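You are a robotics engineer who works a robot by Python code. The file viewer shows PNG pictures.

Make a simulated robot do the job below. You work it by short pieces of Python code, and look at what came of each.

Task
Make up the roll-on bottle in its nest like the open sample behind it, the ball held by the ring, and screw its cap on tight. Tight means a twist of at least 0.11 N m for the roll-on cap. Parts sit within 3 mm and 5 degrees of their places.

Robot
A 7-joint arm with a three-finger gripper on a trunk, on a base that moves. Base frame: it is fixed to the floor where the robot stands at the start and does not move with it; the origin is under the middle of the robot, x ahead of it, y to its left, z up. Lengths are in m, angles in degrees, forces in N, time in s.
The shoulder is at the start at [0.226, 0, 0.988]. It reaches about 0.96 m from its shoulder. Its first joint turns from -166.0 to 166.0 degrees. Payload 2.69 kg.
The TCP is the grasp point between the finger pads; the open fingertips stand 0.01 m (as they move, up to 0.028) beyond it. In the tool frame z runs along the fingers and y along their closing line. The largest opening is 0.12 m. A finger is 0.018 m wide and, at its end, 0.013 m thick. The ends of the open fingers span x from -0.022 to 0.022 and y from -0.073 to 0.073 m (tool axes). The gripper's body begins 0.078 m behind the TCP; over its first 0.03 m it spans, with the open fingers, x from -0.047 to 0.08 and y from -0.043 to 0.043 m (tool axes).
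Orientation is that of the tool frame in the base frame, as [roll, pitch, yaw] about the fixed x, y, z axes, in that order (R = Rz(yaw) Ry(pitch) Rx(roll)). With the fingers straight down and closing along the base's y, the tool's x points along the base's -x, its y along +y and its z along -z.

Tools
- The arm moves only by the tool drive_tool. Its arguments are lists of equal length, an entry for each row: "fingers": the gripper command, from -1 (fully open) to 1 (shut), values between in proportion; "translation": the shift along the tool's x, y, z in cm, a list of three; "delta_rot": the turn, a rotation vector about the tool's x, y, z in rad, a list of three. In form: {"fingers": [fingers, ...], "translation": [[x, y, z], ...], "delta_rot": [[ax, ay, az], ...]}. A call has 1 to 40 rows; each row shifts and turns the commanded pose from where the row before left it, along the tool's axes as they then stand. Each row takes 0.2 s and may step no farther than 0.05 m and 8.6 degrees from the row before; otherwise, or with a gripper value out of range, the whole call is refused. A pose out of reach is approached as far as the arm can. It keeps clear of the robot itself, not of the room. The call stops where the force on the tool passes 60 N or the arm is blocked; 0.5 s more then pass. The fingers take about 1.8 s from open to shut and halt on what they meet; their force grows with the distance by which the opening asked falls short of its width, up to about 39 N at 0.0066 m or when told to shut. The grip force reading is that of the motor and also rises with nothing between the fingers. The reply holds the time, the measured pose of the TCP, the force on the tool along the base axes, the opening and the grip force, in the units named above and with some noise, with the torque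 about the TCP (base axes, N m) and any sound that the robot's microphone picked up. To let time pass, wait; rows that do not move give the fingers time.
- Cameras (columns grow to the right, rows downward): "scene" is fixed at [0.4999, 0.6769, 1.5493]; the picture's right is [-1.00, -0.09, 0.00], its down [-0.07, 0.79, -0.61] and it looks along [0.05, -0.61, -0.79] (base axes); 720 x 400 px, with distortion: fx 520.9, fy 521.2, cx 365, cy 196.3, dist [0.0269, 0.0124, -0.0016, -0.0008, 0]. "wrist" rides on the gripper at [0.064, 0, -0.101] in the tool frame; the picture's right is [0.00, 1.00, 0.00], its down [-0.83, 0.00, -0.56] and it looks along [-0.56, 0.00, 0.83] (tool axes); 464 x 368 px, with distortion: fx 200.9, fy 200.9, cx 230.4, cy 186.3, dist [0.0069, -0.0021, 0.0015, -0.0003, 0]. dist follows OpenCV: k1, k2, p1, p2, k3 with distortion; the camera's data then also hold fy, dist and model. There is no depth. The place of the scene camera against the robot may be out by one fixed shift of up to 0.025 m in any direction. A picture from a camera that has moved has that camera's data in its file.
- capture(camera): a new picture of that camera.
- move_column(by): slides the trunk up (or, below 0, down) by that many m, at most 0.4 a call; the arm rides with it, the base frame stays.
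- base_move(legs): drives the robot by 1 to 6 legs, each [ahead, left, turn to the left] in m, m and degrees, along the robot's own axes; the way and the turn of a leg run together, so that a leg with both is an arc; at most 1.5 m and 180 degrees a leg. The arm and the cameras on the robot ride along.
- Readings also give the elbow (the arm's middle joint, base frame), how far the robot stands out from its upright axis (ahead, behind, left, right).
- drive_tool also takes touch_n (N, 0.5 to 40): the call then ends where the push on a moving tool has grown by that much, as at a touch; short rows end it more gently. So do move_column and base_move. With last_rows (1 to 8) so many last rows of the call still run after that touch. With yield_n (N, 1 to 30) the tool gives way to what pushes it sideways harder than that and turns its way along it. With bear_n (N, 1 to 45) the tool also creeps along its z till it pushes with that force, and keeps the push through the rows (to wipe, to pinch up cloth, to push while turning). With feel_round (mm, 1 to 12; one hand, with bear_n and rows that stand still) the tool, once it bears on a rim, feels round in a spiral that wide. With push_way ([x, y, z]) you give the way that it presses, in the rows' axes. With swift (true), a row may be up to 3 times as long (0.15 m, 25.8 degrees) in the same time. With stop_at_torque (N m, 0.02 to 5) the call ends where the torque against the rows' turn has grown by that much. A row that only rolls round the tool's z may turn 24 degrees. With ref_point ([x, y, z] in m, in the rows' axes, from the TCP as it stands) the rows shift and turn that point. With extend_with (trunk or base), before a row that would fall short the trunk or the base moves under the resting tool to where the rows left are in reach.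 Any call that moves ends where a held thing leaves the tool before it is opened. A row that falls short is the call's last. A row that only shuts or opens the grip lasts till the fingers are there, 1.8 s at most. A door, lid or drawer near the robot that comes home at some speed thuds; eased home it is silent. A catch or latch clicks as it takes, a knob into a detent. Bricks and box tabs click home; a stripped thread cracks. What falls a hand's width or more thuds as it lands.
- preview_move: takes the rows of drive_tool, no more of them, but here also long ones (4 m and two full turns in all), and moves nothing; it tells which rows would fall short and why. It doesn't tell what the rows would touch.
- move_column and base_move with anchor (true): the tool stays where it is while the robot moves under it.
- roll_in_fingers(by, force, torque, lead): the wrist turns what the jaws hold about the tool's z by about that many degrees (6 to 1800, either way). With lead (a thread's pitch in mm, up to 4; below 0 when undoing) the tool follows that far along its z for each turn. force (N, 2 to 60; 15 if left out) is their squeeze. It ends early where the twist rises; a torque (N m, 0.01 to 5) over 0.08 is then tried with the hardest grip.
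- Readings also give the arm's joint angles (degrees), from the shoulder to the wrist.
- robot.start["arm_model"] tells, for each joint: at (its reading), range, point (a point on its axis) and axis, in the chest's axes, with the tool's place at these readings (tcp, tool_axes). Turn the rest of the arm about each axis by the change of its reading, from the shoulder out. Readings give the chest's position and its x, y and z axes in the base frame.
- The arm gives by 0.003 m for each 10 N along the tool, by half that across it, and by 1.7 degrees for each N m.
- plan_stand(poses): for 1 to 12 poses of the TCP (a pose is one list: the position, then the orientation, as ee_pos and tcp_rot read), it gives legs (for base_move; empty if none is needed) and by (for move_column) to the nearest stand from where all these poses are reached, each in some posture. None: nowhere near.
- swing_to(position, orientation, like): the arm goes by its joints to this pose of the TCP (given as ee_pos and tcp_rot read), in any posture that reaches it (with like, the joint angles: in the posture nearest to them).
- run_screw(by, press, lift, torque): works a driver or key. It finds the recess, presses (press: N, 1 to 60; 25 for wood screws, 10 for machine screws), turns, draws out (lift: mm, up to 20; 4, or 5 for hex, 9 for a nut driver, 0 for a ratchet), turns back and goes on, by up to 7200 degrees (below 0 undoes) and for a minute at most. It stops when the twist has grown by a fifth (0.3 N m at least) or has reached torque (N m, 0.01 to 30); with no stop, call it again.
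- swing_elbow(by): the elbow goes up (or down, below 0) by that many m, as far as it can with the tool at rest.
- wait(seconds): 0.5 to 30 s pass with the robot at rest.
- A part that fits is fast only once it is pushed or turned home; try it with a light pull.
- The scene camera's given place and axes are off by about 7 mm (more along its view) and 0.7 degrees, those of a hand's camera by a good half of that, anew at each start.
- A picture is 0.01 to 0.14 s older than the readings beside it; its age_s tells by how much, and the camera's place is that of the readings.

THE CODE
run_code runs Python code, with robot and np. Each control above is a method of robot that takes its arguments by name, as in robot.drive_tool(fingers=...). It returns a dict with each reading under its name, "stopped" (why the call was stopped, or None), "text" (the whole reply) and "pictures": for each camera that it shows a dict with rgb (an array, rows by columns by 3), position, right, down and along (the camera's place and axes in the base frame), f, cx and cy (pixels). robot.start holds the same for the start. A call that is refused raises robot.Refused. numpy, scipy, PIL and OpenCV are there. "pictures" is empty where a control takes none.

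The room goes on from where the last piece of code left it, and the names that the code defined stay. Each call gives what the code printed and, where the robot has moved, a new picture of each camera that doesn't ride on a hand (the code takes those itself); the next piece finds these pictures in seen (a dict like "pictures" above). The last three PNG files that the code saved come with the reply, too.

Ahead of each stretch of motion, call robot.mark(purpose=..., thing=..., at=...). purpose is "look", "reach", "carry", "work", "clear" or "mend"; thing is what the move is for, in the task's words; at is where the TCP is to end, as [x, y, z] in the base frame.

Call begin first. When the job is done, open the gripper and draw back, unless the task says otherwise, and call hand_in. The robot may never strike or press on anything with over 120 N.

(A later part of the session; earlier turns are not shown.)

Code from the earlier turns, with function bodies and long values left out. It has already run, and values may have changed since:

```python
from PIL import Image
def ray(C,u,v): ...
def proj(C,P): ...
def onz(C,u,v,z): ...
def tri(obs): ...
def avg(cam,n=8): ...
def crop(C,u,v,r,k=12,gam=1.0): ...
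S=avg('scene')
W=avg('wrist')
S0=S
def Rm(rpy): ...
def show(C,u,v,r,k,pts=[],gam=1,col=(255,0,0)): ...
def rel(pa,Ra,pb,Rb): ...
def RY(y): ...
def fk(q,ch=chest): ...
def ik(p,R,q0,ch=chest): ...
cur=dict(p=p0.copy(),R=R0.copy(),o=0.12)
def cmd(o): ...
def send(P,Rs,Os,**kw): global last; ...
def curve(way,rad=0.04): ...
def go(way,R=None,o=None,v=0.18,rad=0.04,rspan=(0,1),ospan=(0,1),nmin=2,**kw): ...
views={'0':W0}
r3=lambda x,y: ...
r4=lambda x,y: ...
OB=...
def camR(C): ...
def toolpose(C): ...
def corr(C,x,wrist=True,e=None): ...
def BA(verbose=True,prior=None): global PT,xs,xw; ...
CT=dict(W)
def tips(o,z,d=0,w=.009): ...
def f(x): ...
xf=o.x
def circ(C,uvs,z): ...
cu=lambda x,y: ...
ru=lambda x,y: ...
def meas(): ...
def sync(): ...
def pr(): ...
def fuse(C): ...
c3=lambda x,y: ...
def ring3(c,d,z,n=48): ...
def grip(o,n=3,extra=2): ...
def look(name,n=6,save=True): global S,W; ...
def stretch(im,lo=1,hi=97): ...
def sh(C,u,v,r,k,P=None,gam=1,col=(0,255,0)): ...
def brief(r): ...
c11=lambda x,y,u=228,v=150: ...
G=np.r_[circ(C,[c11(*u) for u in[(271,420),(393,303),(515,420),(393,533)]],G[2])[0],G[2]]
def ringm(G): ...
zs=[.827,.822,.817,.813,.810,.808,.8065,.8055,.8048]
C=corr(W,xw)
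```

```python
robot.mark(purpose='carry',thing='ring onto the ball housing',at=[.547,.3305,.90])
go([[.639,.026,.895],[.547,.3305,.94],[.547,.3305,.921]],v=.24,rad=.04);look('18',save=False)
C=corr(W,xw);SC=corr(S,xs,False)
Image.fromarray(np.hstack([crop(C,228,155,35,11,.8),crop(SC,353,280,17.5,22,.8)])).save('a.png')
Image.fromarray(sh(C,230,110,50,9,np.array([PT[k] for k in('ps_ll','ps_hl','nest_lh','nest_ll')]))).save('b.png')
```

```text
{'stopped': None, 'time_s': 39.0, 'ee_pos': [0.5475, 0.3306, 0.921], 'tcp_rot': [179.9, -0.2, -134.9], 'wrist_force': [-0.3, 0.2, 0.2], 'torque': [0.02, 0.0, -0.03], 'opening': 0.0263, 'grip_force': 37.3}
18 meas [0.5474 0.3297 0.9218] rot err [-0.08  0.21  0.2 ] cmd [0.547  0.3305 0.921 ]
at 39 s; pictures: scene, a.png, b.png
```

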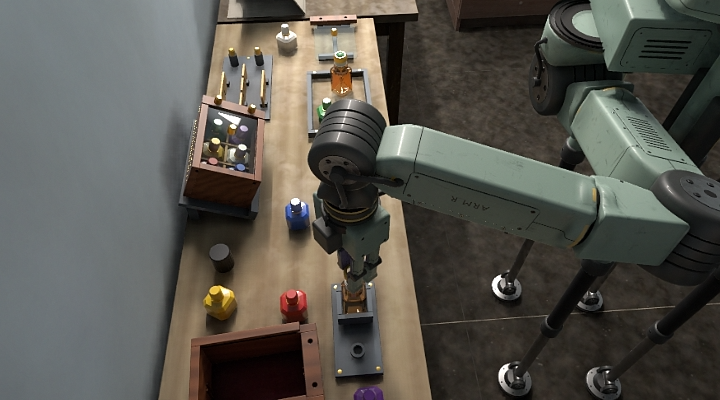

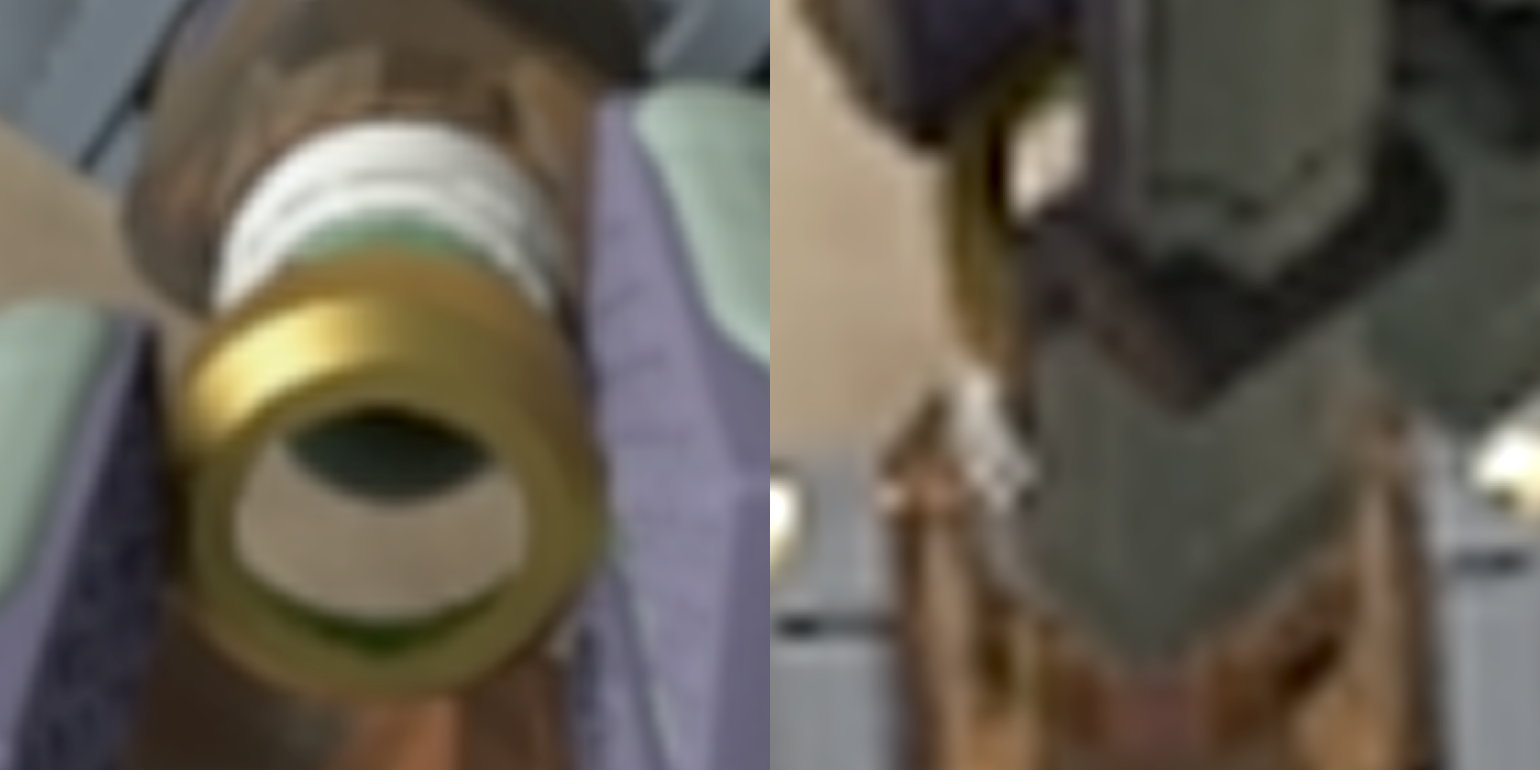

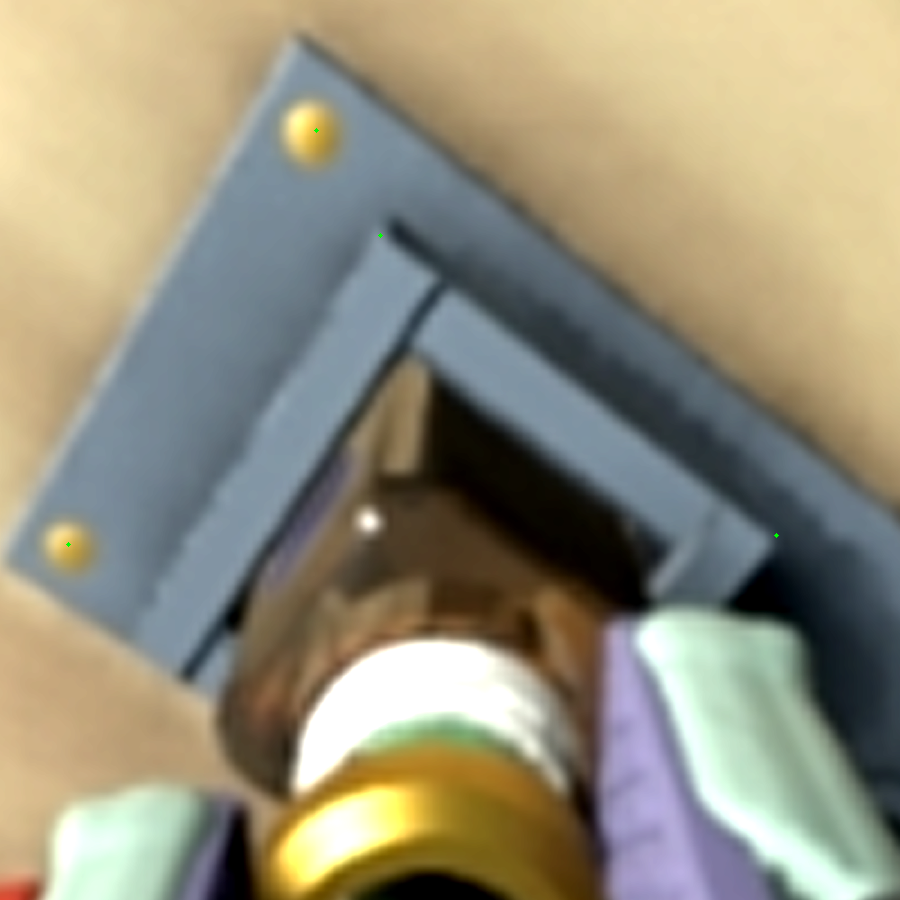

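```python
CTc=corr(CT,xw)
print('ring',[circ(CTc,[c11(*u,228,155) for u in[(238,530),(383,403),(530,530),(383,655)]],z) for z in(.017,.018,.019)])
print('ring skirt edge',onz(CTc,228,120+247/11,.0285),'sides',onz(CTc,188+18.2,120+45,.024),onz(CTc,188+61.2,120+45,.024))
print('ball',[onz(CTc,228.6,152.3,z).round(4) for z in(.043,.045,.047)])
print('housing edge held',onz(CTc,228,144.5,.031),'now',onz(CTc,228.6,131.1,.060),'14',onz(CTc,226.8,120+183/11,.0427))
print('ball14',onz(CTc,*c11(364,456,228,155),.0277))
```

```text
ring [(array([-0.0003,  0.0014]), np.float64(0.0168), np.float64(9e-05)), (array([-0.0008,  0.0014]), np.float64(0.0169), np.float64(9e-05)), (array([-0.0014,  0.0014]), np.float64(0.0171), np.float64(9e-05))]
ring skirt edge [0.01271274 0.001439   0.0285    ] sides [-0.00144168 -0.01324935  0.024     ] [-0.0014155   0.01564332  0.024     ]
ball [array([-0.0007,  0.0016,  0.043 ]), array([-0.0016,  0.0016,  0.045 ]), array([-0.0025,  0.0016,  0.047 ])]
housing edge held [0.01030285 0.00139663 0.031     ] now [0.0098479  0.00155429 0.06      ] 14 [0.01153418 0.00042132 0.0427    ]
ball14 [-6.35968496e-04  5.52448901e-05  2.77000000e-02]
at 39 s; pictures: none, as the robot has not moved
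```

```python
x,y=cur['p'][0]+.0002,cur['p'][1]+.0004
zs=[.919,.916,.913,.910,.9075,.9055,.904,.9025,.901,.8995]
r=send([[x,y,z] for z in zs],[cur['R']]*len(zs),[cur['o']]*len(zs));look('19',save=False)
C=corr(W,xw);SC=corr(S,xs,False)
Image.fromarray(np.hstack([crop(C,228,155,35,11,.8),crop(SC,353,280,17.5,22,.8)])).save('a.png')
```

```text
{'stopped': None, 'time_s': 41.2, 'ee_pos': [0.5469, 0.3311, 0.902], 'tcp_rot': [-179.9, 0.0, -135.0], 'wrist_force': [0.1, -0.7, 8.8], 'torque': [0.02, 0.03, -0.03], 'opening': 0.0263, 'grip_force': 37.2, 'heard': 'snap'}
19 meas [0.5468 0.3308 0.9022] rot err [-0.06 -0.05  0.11] cmd [0.5472 0.3309 0.8995]
at 41 s; pictures: scene, a.png
```

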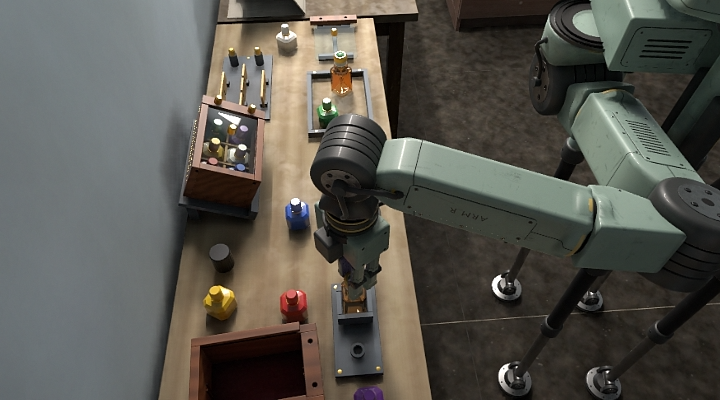

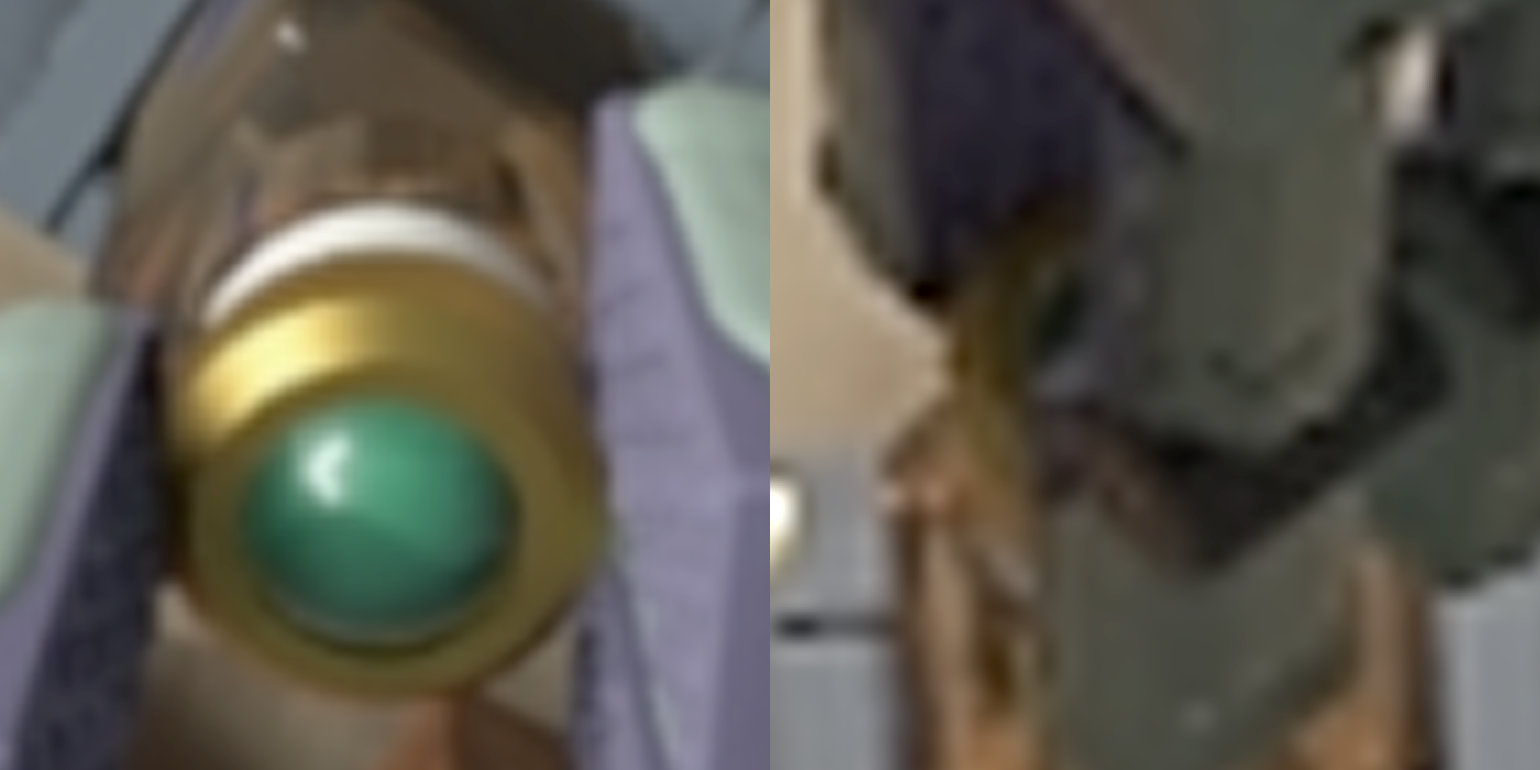

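```python
robot.mark(purpose='work',thing='press the ring home',at=[x,y,.902])
zs=[.898,.896,.8945]
r=send([[x,y,z] for z in zs],[cur['R']]*len(zs),[cur['o']]*len(zs));look('20',save=False)
robot.mark(purpose='work',thing='check the ring with a light pull',at=[x,y,.905])
zt=toolpose(W)[0][2]+.0032
zs=[.898,.901,zt-.001,zt,zt,zt]
r=send([[x,y,z] for z in zs],[cur['R']]*len(zs),[cur['o']]*len(zs));look('21',save=False)
Image.fromarray(np.hstack([crop(views['20'],228,140,45,9,.8),crop(W,228,140,45,9,.8)])).save('a.png')
```

```text
{'stopped': None, 'time_s': 42.0, 'ee_pos': [0.547, 0.3313, 0.9018], 'tcp_rot': [-179.9, 0.1, -135.0], 'wrist_force': [-0.2, -1.3, 17.7], 'torque': [-0.01, -0.05, -0.03], 'opening': 0.0263, 'grip_force': 37.1}
20 meas [0.5472 0.3314 0.9021] rot err [ 0.06 -0.09  0.06] cmd [0.5472 0.3309 0.8945]
{'stopped': None, 'time_s': 43.3, 'ee_pos': [0.5469, 0.3329, 0.9047], 'tcp_rot': [179.9, -0.2, -134.9], 'wrist_force': [-0.4, 0.7, -1.0], 'mean force': [0.13, 0.11, -0.72], 'torque': [0.0, -0.03, -0.05], 'opening': 0.0263, 'grip_force': 38.1}
21 meas [0.5472 0.332  0.9051] rot err [-0.08  0.18  0.17] cmd [0.5472 0.3309 0.9053]
at 43 s; pictures: scene, a.png
```

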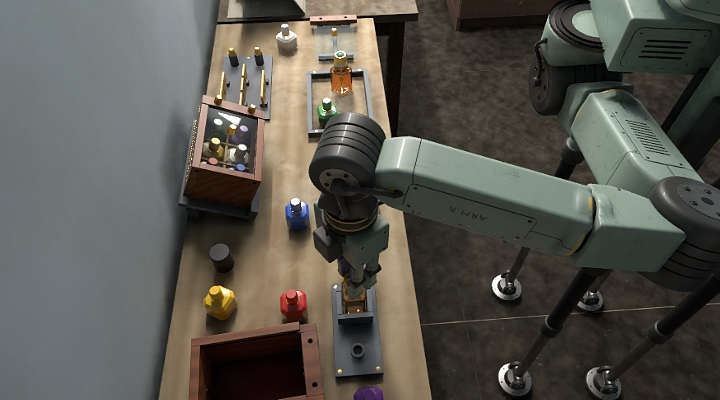

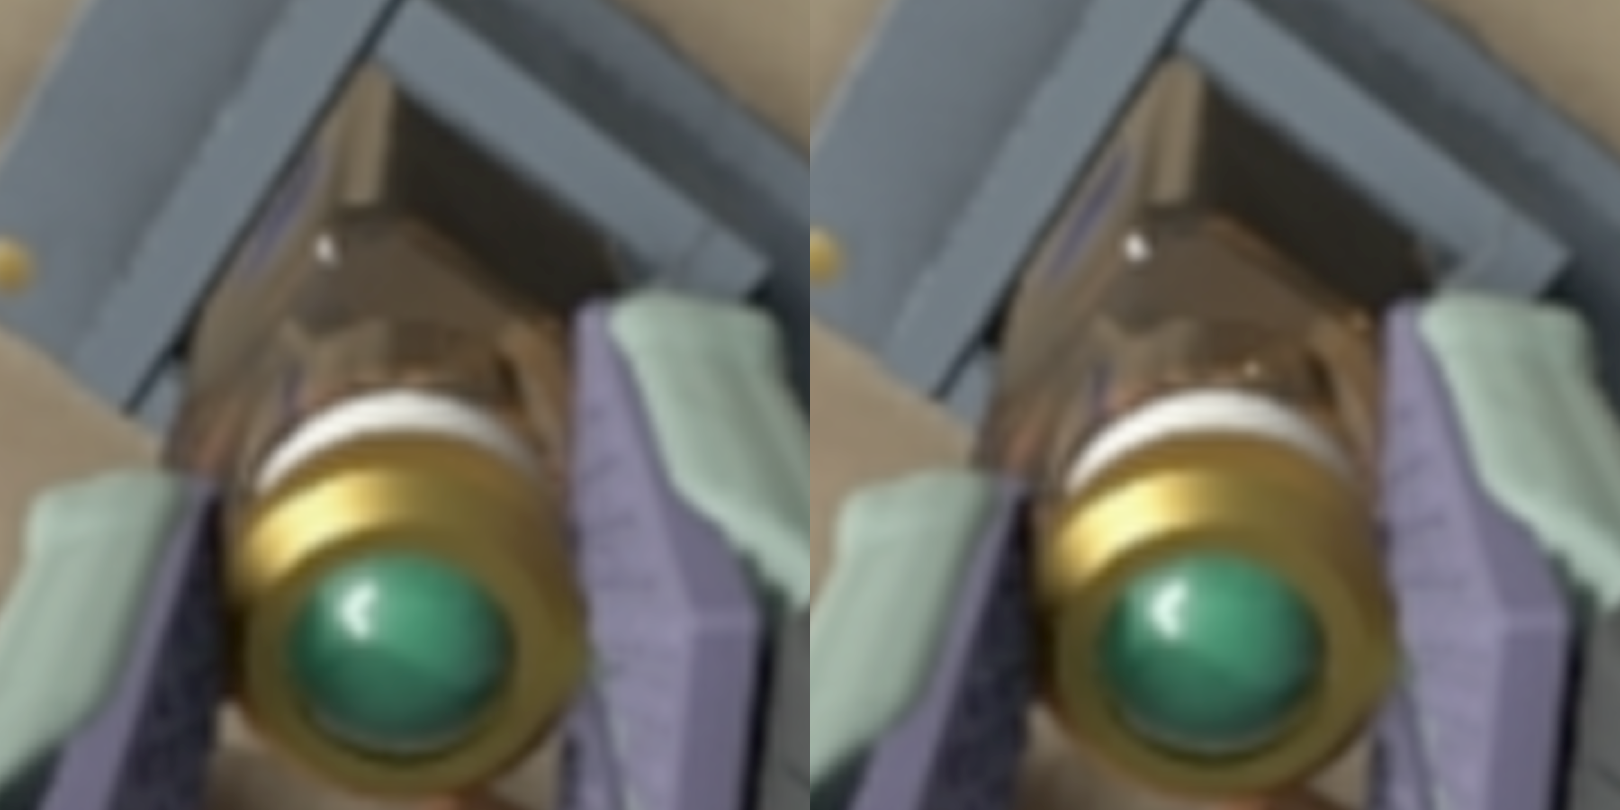

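```python
robot.mark(purpose='clear',thing='set the bottle back and let go of the ring',at=[x,y,.902])
zs=[.9035,.902,.902,.902,.902,.902,.902]
r=send([[x,y-.0003,z] for z in zs],[cur['R']]*len(zs),[.018,.018,.018,.028,.038,.044,.044]);look('22',save=False)
print(r['text'])
SC=corr(S0,xs,False)
for uv in[(563,665),(540,800),(475,1199),(650,75)]: print('bench back edge',onz(SC,*r3(*uv),.78).round(3))
print('case base',onz(SC,*r3(768,657),.785).round(3),'case top back',onz(SC,*r3(575,502),.917).round(3))
for yw in(110,150,200,300):
    way=[([x,y,.935],45),([.773,.267,.91],75),([.773,.267,.825],75),([.773,.267,.91],75),([x,y,.95],yw),([x,y,.90],yw)]
    T=[];D=[];pa,Ra,ya=cur['p'],cur['R'],45
    for q,a in way:
        t,d=rel(pa,Ra,q,RY(a));T.append(t);D.append([0,0,-np.radians(a-ya)]);pa,Ra,ya=np.array(q),RY(a),a
    print(yw,robot.preview_move(fingers=[0]*len(T),translation=T,delta_rot=D)['text'])
Image.fromarray(crop(W,228,155,35,11,.8)).save('a.png')
```

```text
{'stopped': None, 'time_s': 45.0, 'ee_pos': [0.5477, 0.3325, 0.9015], 'tcp_rot': [179.9, -0.2, -134.9], 'wrist_force': [-1.0, -0.1, 0.5], 'mean force': [-0.09, -0.15, -0.1], 'torque': [0.02, 0.02, 0.0], 'opening': 0.0443, 'grip_force': 0.0}
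22 meas [0.5473 0.3315 0.9017] rot err [-0.12  0.23  0.22] cmd [0.5472 0.3306 0.902 ]
time_s: 45.0
ee_pos: [0.5477, 0.3325, 0.9015]
tcp_rot: [179.9, -0.2, -134.9]
wrist_force: [-1.0, -0.1, 0.5]
mean force: [-0.09, -0.15, -0.1]
torque: [0.02, 0.02, 0.0]
opening: 0.0443
grip_force: 0.0
joint angles: [-101.0, 102.1, 76.7, 106.8, 74.2, 99.0, 126.5]
elbow: [0.1938, 0.3488, 1.0712]
joints allow a turn about the tool's z of: [40.0, -90.0]
trunk travel left (down, up): [-0.565, 0.048]
robot x, y, heading: [0.0008, 0.006, -0.2]
stands out: [0.596, 0.306, 0.42, 0.306]
chest position: [0.1245, -0.0, 0.9899]
chest axes: [[1.0, 0.0, 0.0], [0.0, 1.0, 0.0], [0.0, 0.0, 1.0]]
bench back edge [0.858 0.191 0.78 ]
bench back edge [0.844 0.281 0.78 ]
bench back edge [0.808 0.493 0.78 ]
bench back edge [ 0.957 -0.383  0.78 ]
case base [0.738 0.178 0.785] case top back [0.818 0.178 0.917]
110 every row is in reach
150 every row is in reach
200 every row is in reach
300 every row is in reach
at 45 s; pictures: scene, a.png
```

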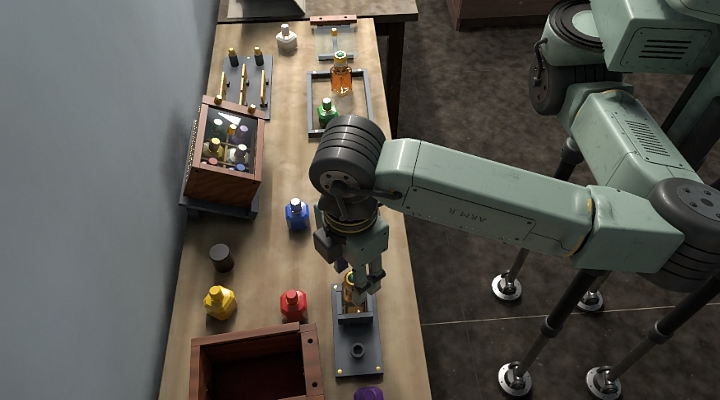

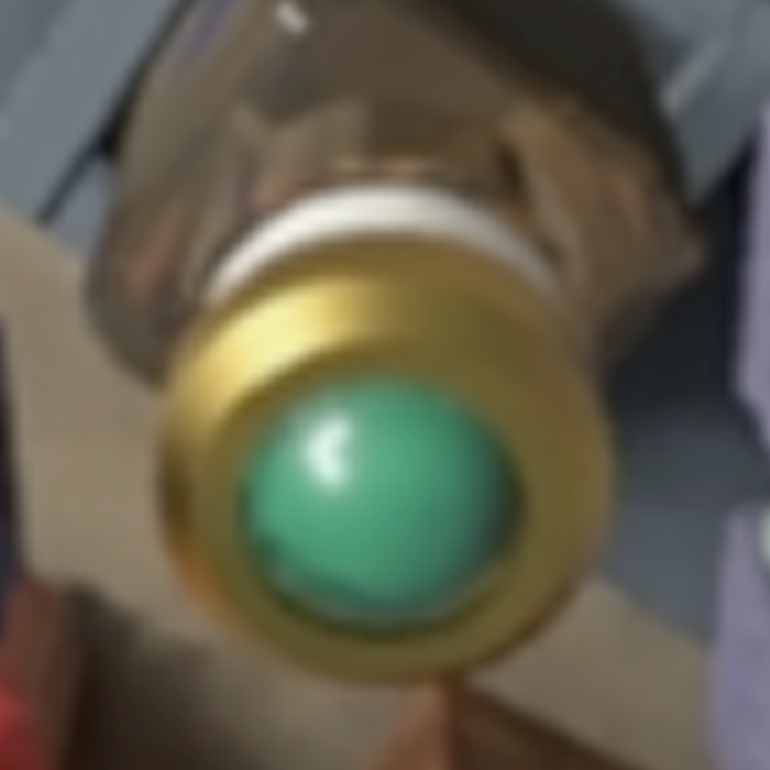

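```python
robot.mark(purpose='reach',thing='roll-on cap',at=[.7735,.267,.826])
r=go([[x,y,.935],[.7735,.267,.915],[.7735,.267,.865]],RY(80),.046,v=.2,rad=.03,rspan=(.1,.8));look('23')
print(r['text'])
C=corr(W,xw);SC=corr(S,xs,False)
Image.fromarray(np.hstack([crop(C,228,155,35,11,.6),crop(SC,353,280,17.5,22,.8)])).save('a.png')
```

```text
{'stopped': None, 'time_s': 47.7, 'ee_pos': [0.7737, 0.2681, 0.8639], 'tcp_rot': [179.9, -0.2, -100.2], 'wrist_force': [-1.1, 0.3, -0.2], 'torque': [0.03, 0.0, -0.02], 'opening': 0.0443, 'grip_force': 0.1}
23 meas [0.7743 0.2675 0.8649] rot err [-0.16  0.11  0.  ] cmd [0.7735 0.267  0.865 ]
time_s: 47.7
ee_pos: [0.7737, 0.2681, 0.8639]
tcp_rot: [179.9, -0.2, -100.2]
wrist_force: [-1.1, 0.3, -0.2]
torque: [0.03, 0.0, -0.02]
opening: 0.0443
grip_force: 0.1
joint angles: [-63.3, 103.0, 90.2, 73.1, 77.3, 93.7, 89.9]
elbow: [0.4127, 0.2996, 1.0708]
joints allow a turn about the tool's z of: [80.0, -270.0]
trunk travel left (down, up): [-0.565, 0.048]
robot x, y, heading: [0.0008, 0.006, -0.2]
stands out: [0.82, 0.306, 0.367, 0.306]
chest position: [0.1245, -0.0, 0.9899]
chest axes: [[1.0, 0.0, -0.0001], [0.0, 1.0, -0.0001], [0.0001, 0.0001, 1.0]]
at 48 s; pictures: scene, w23.png, a.png
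```

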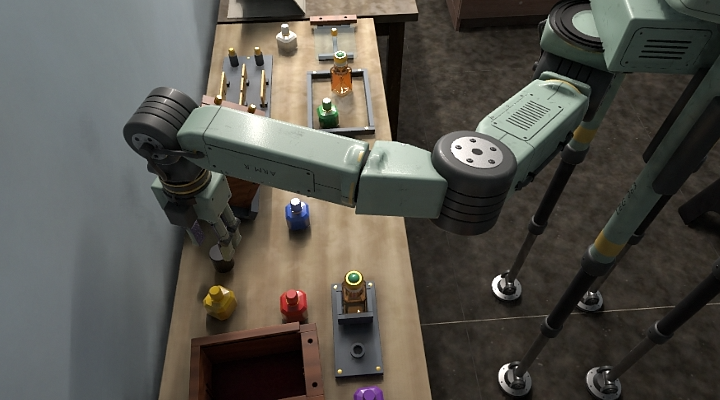

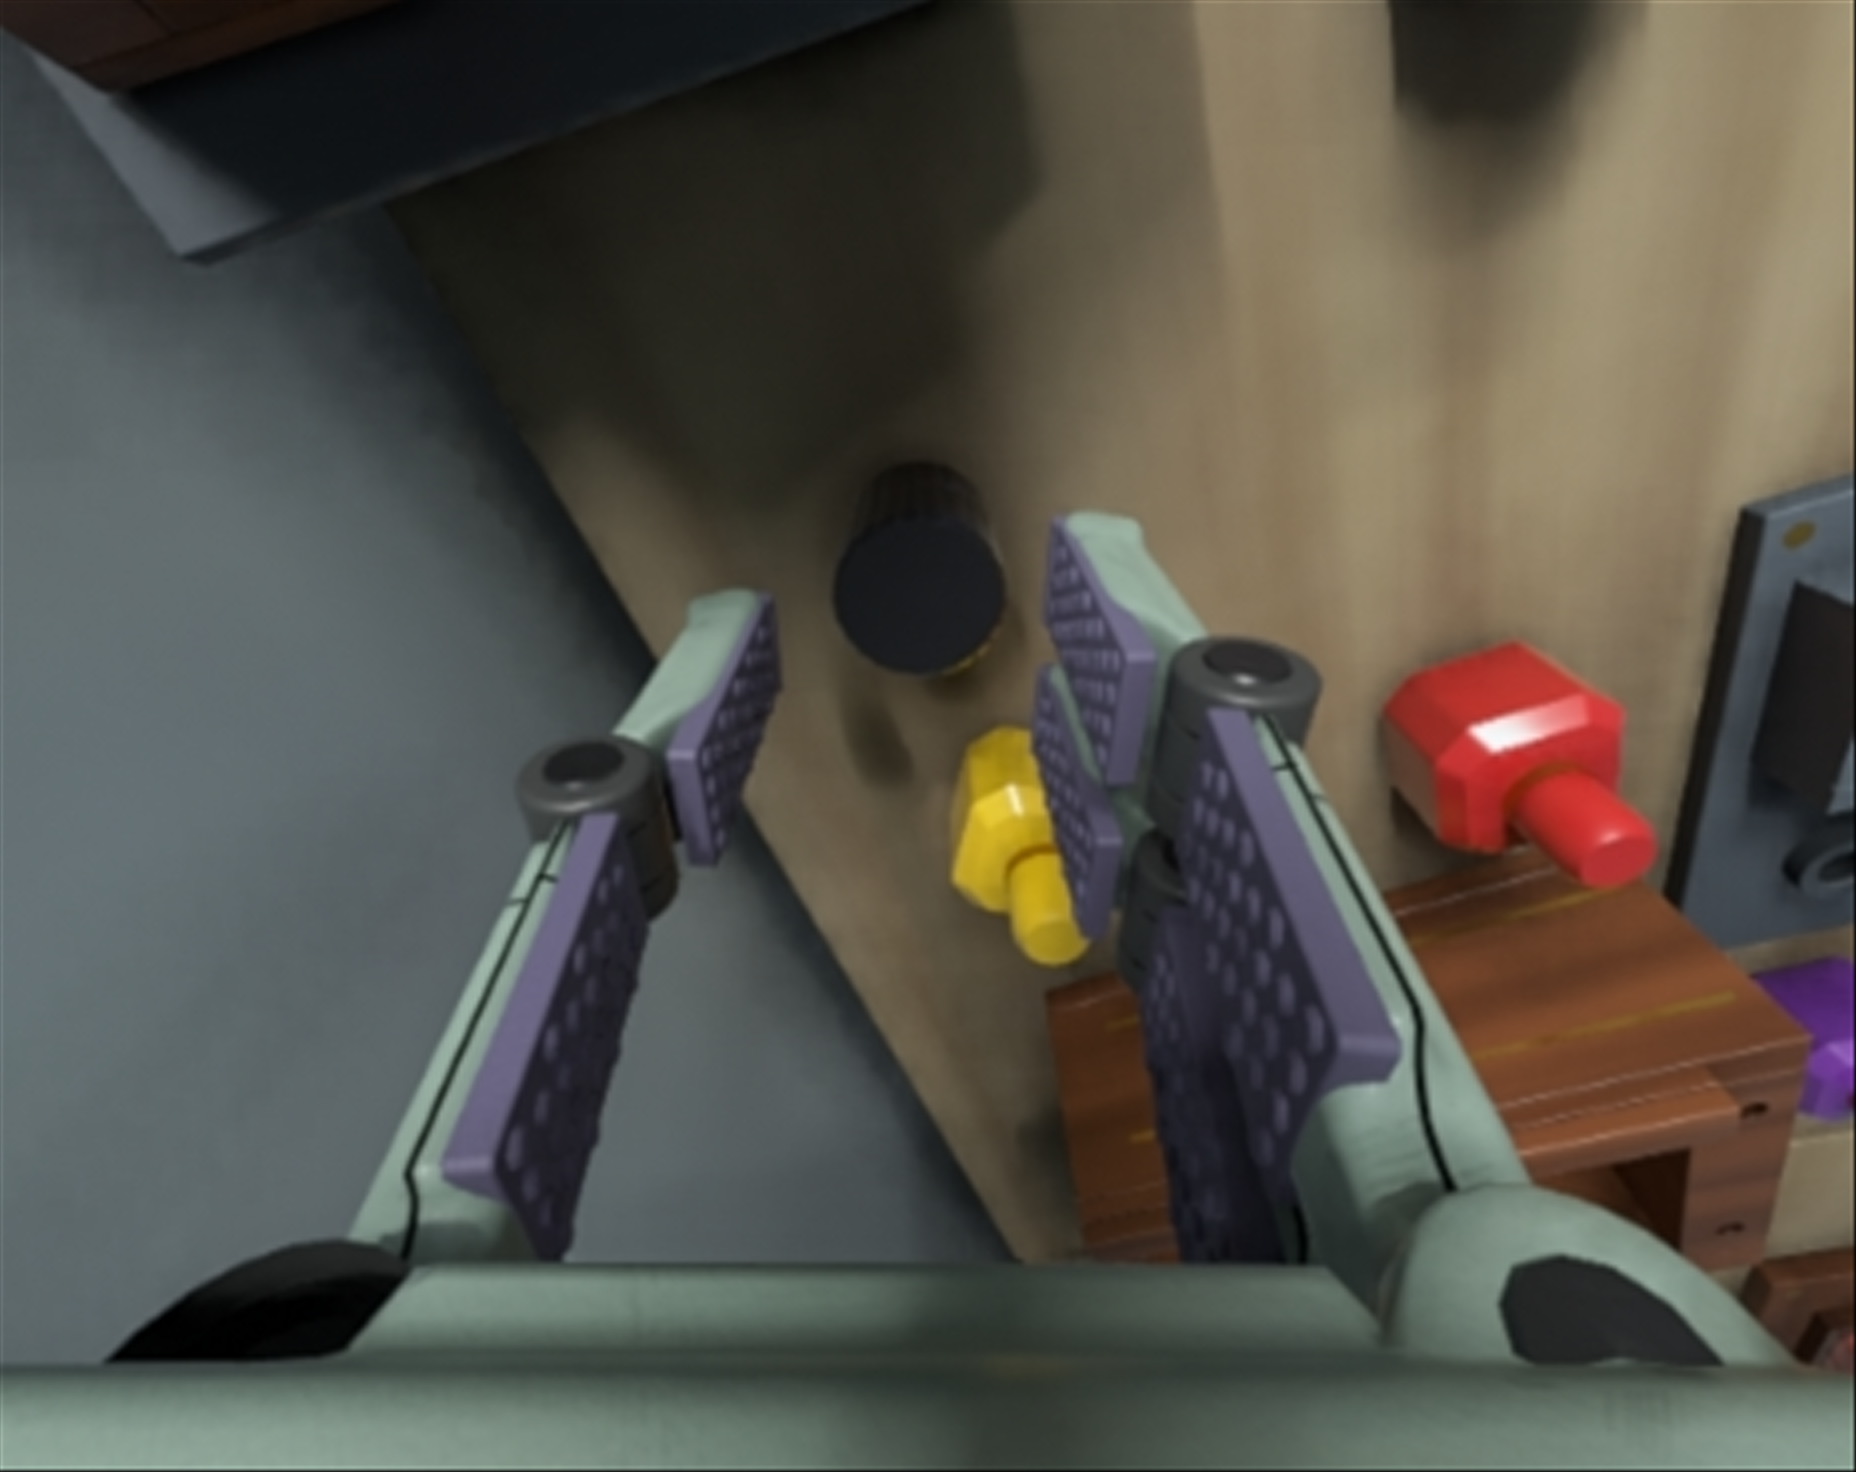

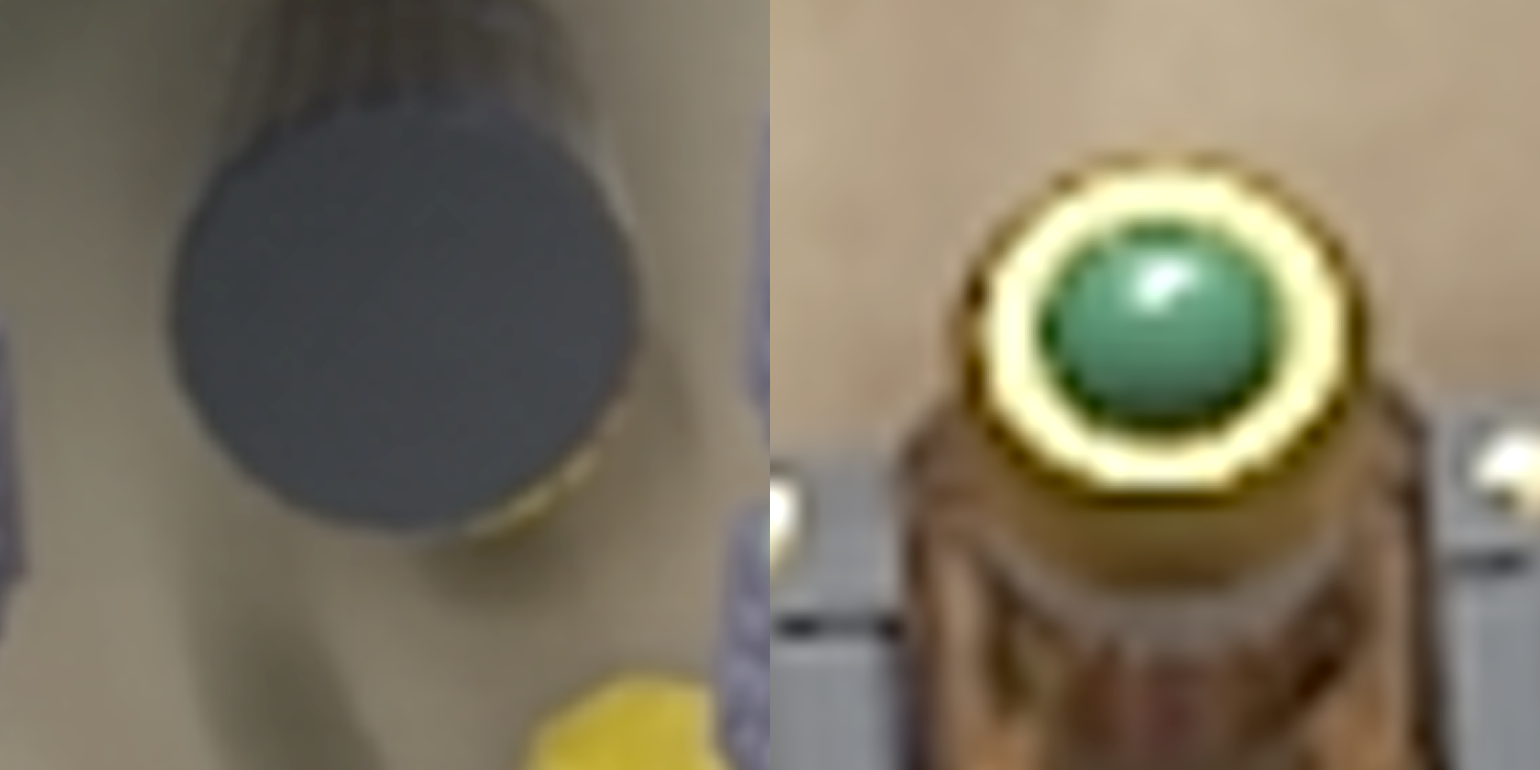

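```python
OB['cap']['23']=(229.8,149.0);OB['yellow']['23']=r4(1053,937);OB['red']['23']=r4(1615,860);OB['ps_hl']['23']=r4(1799,535);OB['ps_hl']['15']=r4(1711,1089)
OB['ring']['16']=(227.9,168.1)
OB['top']={'22':c11(383,511,228,155),'S':(335.5+393/22,262.5+326/22)}
BA(False,(xf[:3],np.array([.0007,.0007,.001])))
for k in('cap','top','ring'):print(k,PT[k].round(4))
C=corr(W,xw);K=PT['cap']
edge=[c11(*u,228,155) for u in[(170,310),(640,310),(405,535),(240,470),(405,88),(570,460)]]
print(circ(C,edge,K[2]));p,R=toolpose(W);print(circ(corr(CT,xw),edge,p[2]-K[2]))
print('bottom edge',onz(C,230,115.3,.78),np.linalg.norm(onz(C,230,115.3,.78)[:2]-circ(C,edge,K[2])[0]))
print('plate corner',tri([(C,*r4(181,255)),(corr(S0,xs,False),*r3(537,607))]),'case corner',tri([(C,*r4(108,92)),(corr(S0,xs,False),*r3(551,585))]))
print('sample ring top',tri([(corr(S0,xs,False),295+405/9,20+307/9),(corr(views['0'],xw),197+285/12,209+508/12),(corr(views['1'],xw),1.5,165)]))
```

```text
scene [-0.0045  0.0092 -0.0044 -0.0042 -0.0049 -0.0024] 
wrist [-0.0026  0.0032  0.0047  0.0024 -0.0006 -0.0014] sd [0.0006 0.0006 0.001  0.0018 0.0015 0.0014] cost 46.36179887126205
cap [0.7718 0.2683 0.8161]
top [0.5456 0.332  0.884 ]
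ring [0.6388 0.0274 0.7888]
(array([0.7719, 0.2686]), np.float64(0.0331), np.float64(0.00022))
(array([-0.0009,  0.0025]), np.float64(0.0331), np.float64(0.00023))
bottom edge [0.76874348 0.25225922 0.78      ] 0.01664285289943098
plate corner (array([0.85321049, 0.19583401, 0.84365543]), [0.0008, 0.0008]) case corner (array([0.85014964, 0.18021829, 0.84403688]), [0.0006, 0.0006])
sample ring top (array([ 0.62591255, -0.176873  ,  0.87474133]), [0.0001, 0.0001, 0.0002])
at 48 s; pictures: none, as the robot has not moved
```

```python
go([.7728,.2672,.827],v=.08);look('24',save=False)
grip(.024,4,1);look('25',save=False)
Image.fromarray(np.hstack([crop(views['24'],228,165,45,9,.6),crop(W,228,165,45,9,.6)])).save('a.png')
```

```text
{'stopped': None, 'time_s': 48.9, 'ee_pos': [0.7711, 0.2668, 0.826], 'tcp_rot': [179.9, -0.1, -100.2], 'wrist_force': [-0.3, 0.9, -0.5], 'torque': [-0.02, 0.0, 0.0], 'opening': 0.0443, 'grip_force': 0.0}
24 meas [0.7723 0.2667 0.8259] rot err [-0.09  0.13 -0.03] cmd [0.7728 0.2672 0.827 ]
{'stopped': None, 'time_s': 50.9, 'ee_pos': [0.771, 0.2668, 0.8261], 'tcp_rot': [179.9, -0.1, -100.2], 'wrist_force': [0.3, 0.4, -0.6], 'mean force': [0.21, -0.22, -0.07], 'torque': [-0.02, 0.01, 0.0], 'opening': 0.0328, 'grip_force': 36.9}
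25 meas [0.7722 0.2667 0.826 ] rot err [-0.1   0.13 -0.03] cmd [0.7728 0.2672 0.827 ]
at 51 s; pictures: scene, a.png
```

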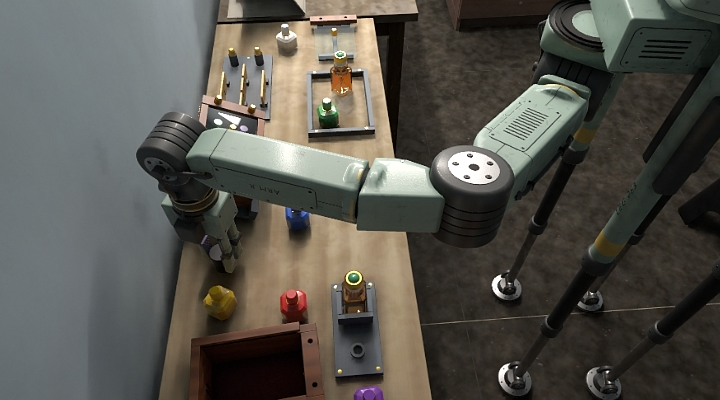

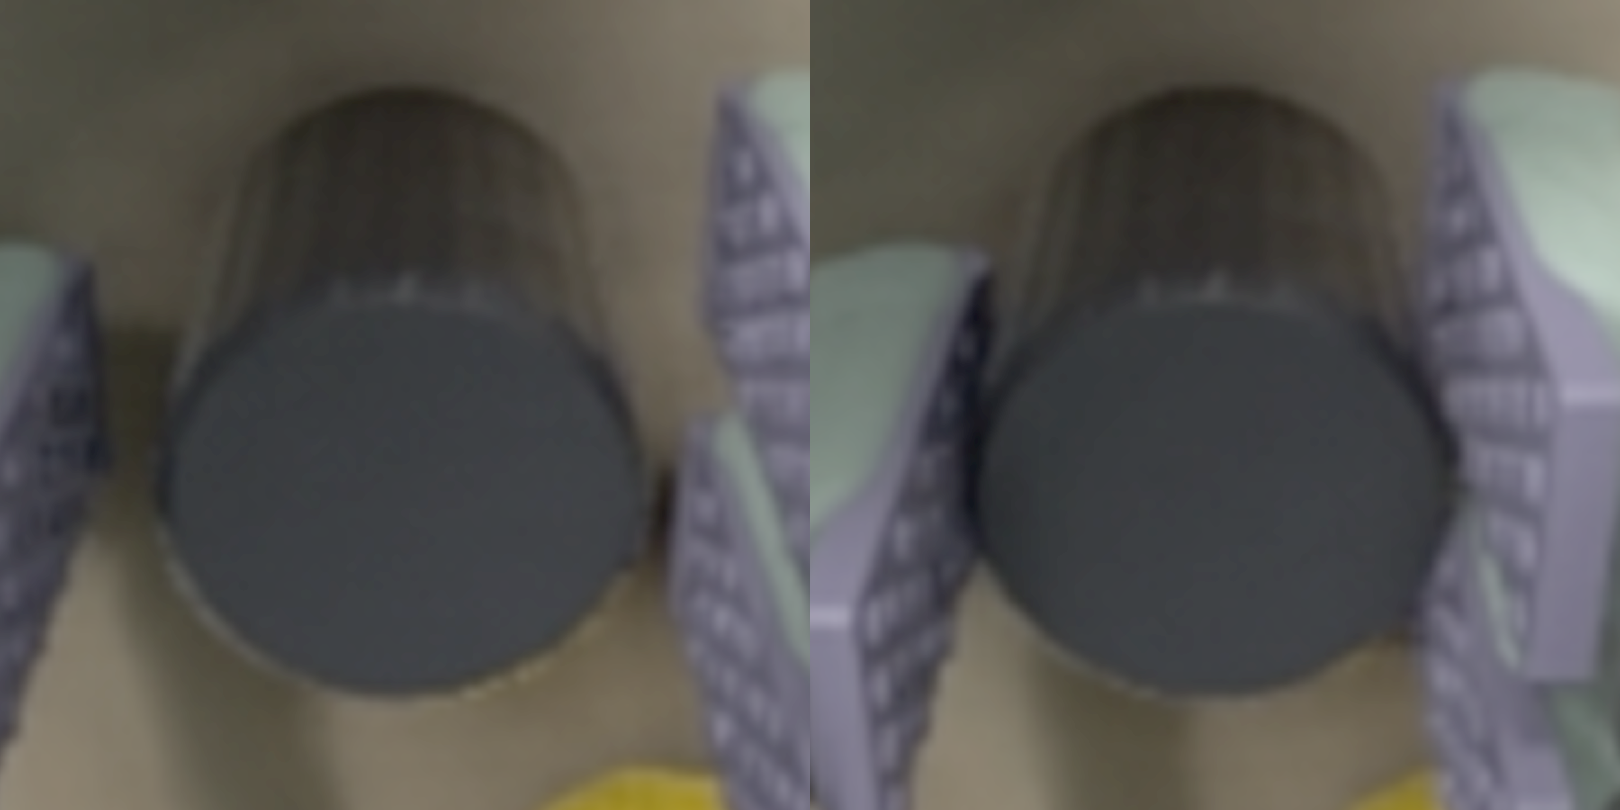

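```python
CTc=corr(CT,xw);c9=lambda x,y:(183+x/9,120+y/9)
print('cap in tool',circ(CTc,[c9(*u) for u in[(160,490),(650,490),(405,700),(405,283),(235,635),(570,635)]],.0102),'bottom edge',onz(CTc,*c9(405,86),.046))
def carry_rows(way,y0,y1,n,rad=.04,lead=3):
    c=curve([cur['p']]+way,rad);L=np.r_[0,np.cumsum(np.linalg.norm(np.diff(c,axis=0),axis=1))]
    t=(np.arange(n)+.5)
    v=np.minimum(1,t/3)*(1-.75*t/n)*np.minimum(1,(n-t)/4);s=np.cumsum(v)/v.sum()
    w=np.clip((t-lead)/3,0,1)*np.minimum(1,(n-t)/3);a=y0+(y1-y0)*np.cumsum(w)/w.sum()
    return np.stack([np.interp(s*L[-1],L,c[:,i]) for i in range(3)],1),a
P,A=carry_rows([[.7728,.2672,.925],[.545,.331,.958]],80,325,37,lead=5)
print(np.c_[P.round(3),A.round(0)][::2],np.diff(A).max())
def prev(P,A):
    T=[];D=[];pa,Ra,ya=cur['p'],cur['R'],80
    for q,a in zip(P,A):
        t,d=rel(pa,Ra,q,RY(a));T.append(t);D.append([0,0,float(-np.radians(a-ya))]);pa,Ra,ya=np.array(q),RY(a),a
    print(robot.preview_move(fingers=[cmd(cur['o'])]*len(T),translation=T,delta_rot=D)['text'])
prev(list(P)+[[.545,.331,.90],[.545,.331,.897]],list(A)+[325,5])
```

```text
cap in tool (array([-0.0019,  0.0016]), np.float64(0.033), np.float64(0.00025)) bottom edge [0.01554002 0.00136167 0.046     ]
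[[7.73e-01 2.67e-01 8.30e-01 8.00e+01]
 [7.73e-01 2.67e-01 8.49e-01 8.00e+01]
 [7.73e-01 2.67e-01 8.77e-01 8.00e+01]
 [7.70e-01 2.68e-01 9.04e-01 8.60e+01]
 [7.55e-01 2.72e-01 9.24e-01 1.01e+02]
 [7.32e-01 2.79e-01 9.31e-01 1.18e+02]
 [7.10e-01 2.85e-01 9.34e-01 1.35e+02]
 [6.89e-01 2.91e-01 9.37e-01 1.52e+02]
 [6.69e-01 2.96e-01 9.40e-01 1.69e+02]
 [6.51e-01 3.01e-01 9.43e-01 1.86e+02]
 [6.33e-01 3.06e-01 9.45e-01 2.02e+02]
 [6.17e-01 3.11e-01 9.48e-01 2.19e+02]
 [6.02e-01 3.15e-01 9.50e-01 2.36e+02]
 [5.88e-01 3.19e-01 9.52e-01 2.53e+02]
 [5.76e-01 3.22e-01 9.54e-01 2.70e+02]
 [5.64e-01 3.26e-01 9.55e-01 2.87e+02]
 [5.54e-01 3.29e-01 9.57e-01 3.04e+02]
 [5.47e-01 3.30e-01 9.58e-01 3.19e+02]
 [5.45e-01 3.31e-01 9.58e-01 3.25e+02]] 8.44827586206901
every row is in reach
at 51 s; pictures: scene
```

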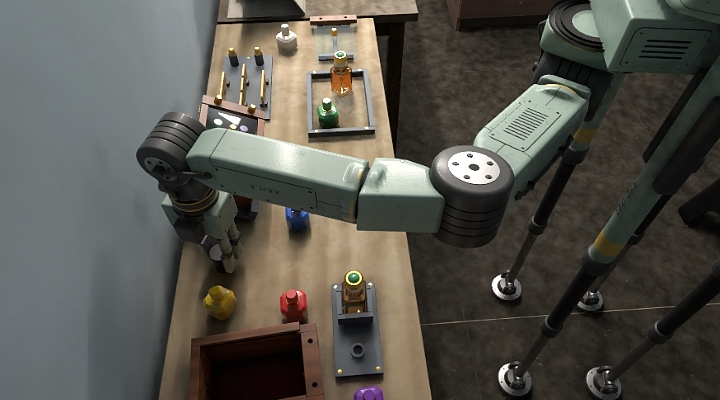

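```python
robot.mark(purpose='carry',thing='roll-on cap onto the bottle',at=[.545,.331,.90])
r=send(P,[RY(a) for a in A],[cur['o']]*len(A));print(r['text']);look('26')
C=corr(W,xw);SC=corr(S,xs,False);TP=PT['top']
Image.fromarray(np.hstack([sh(C,228,135,35,11,np.vstack([ringm(TP),ring3(TP,.025,.8615)]),.7),crop(SC,353,275,25,15.4,.7)])).save('a.png')
```

```text
{'stopped': None, 'time_s': 58.6, 'ee_pos': [0.5459, 0.3313, 0.9571], 'tcp_rot': [-179.9, -0.1, 145.1], 'wrist_force': [-0.3, 0.5, -0.2], 'torque': [-0.01, 0.01, 0.02], 'opening': 0.0328, 'grip_force': 36.9}
time_s: 58.6
ee_pos: [0.5459, 0.3313, 0.9571]
tcp_rot: [-179.9, -0.1, 145.1]
wrist_force: [-0.3, 0.5, -0.2]
torque: [-0.01, 0.01, 0.02]
opening: 0.0328
grip_force: 36.9
joint angles: [-101.9, 111.1, 75.7, 102.8, 66.0, 98.5, -150.4]
elbow: [0.1933, 0.3299, 1.1243]
joints allow a turn about the tool's z of: [320.0, -10.0]
trunk travel left (down, up): [-0.565, 0.048]
robot x, y, heading: [0.0008, 0.006, -0.2]
stands out: [0.594, 0.306, 0.412, 0.306]
chest position: [0.1245, -0.0, 0.9894]
chest axes: [[1.0, 0.0, 0.0], [0.0, 1.0, 0.0], [0.0, 0.0, 1.0]]
26 meas [0.5459 0.3314 0.958 ] rot err [-0.03  0.13  0.25] cmd [0.545 0.331 0.958]
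at 59 s; pictures: scene, w26.png, a.png
```

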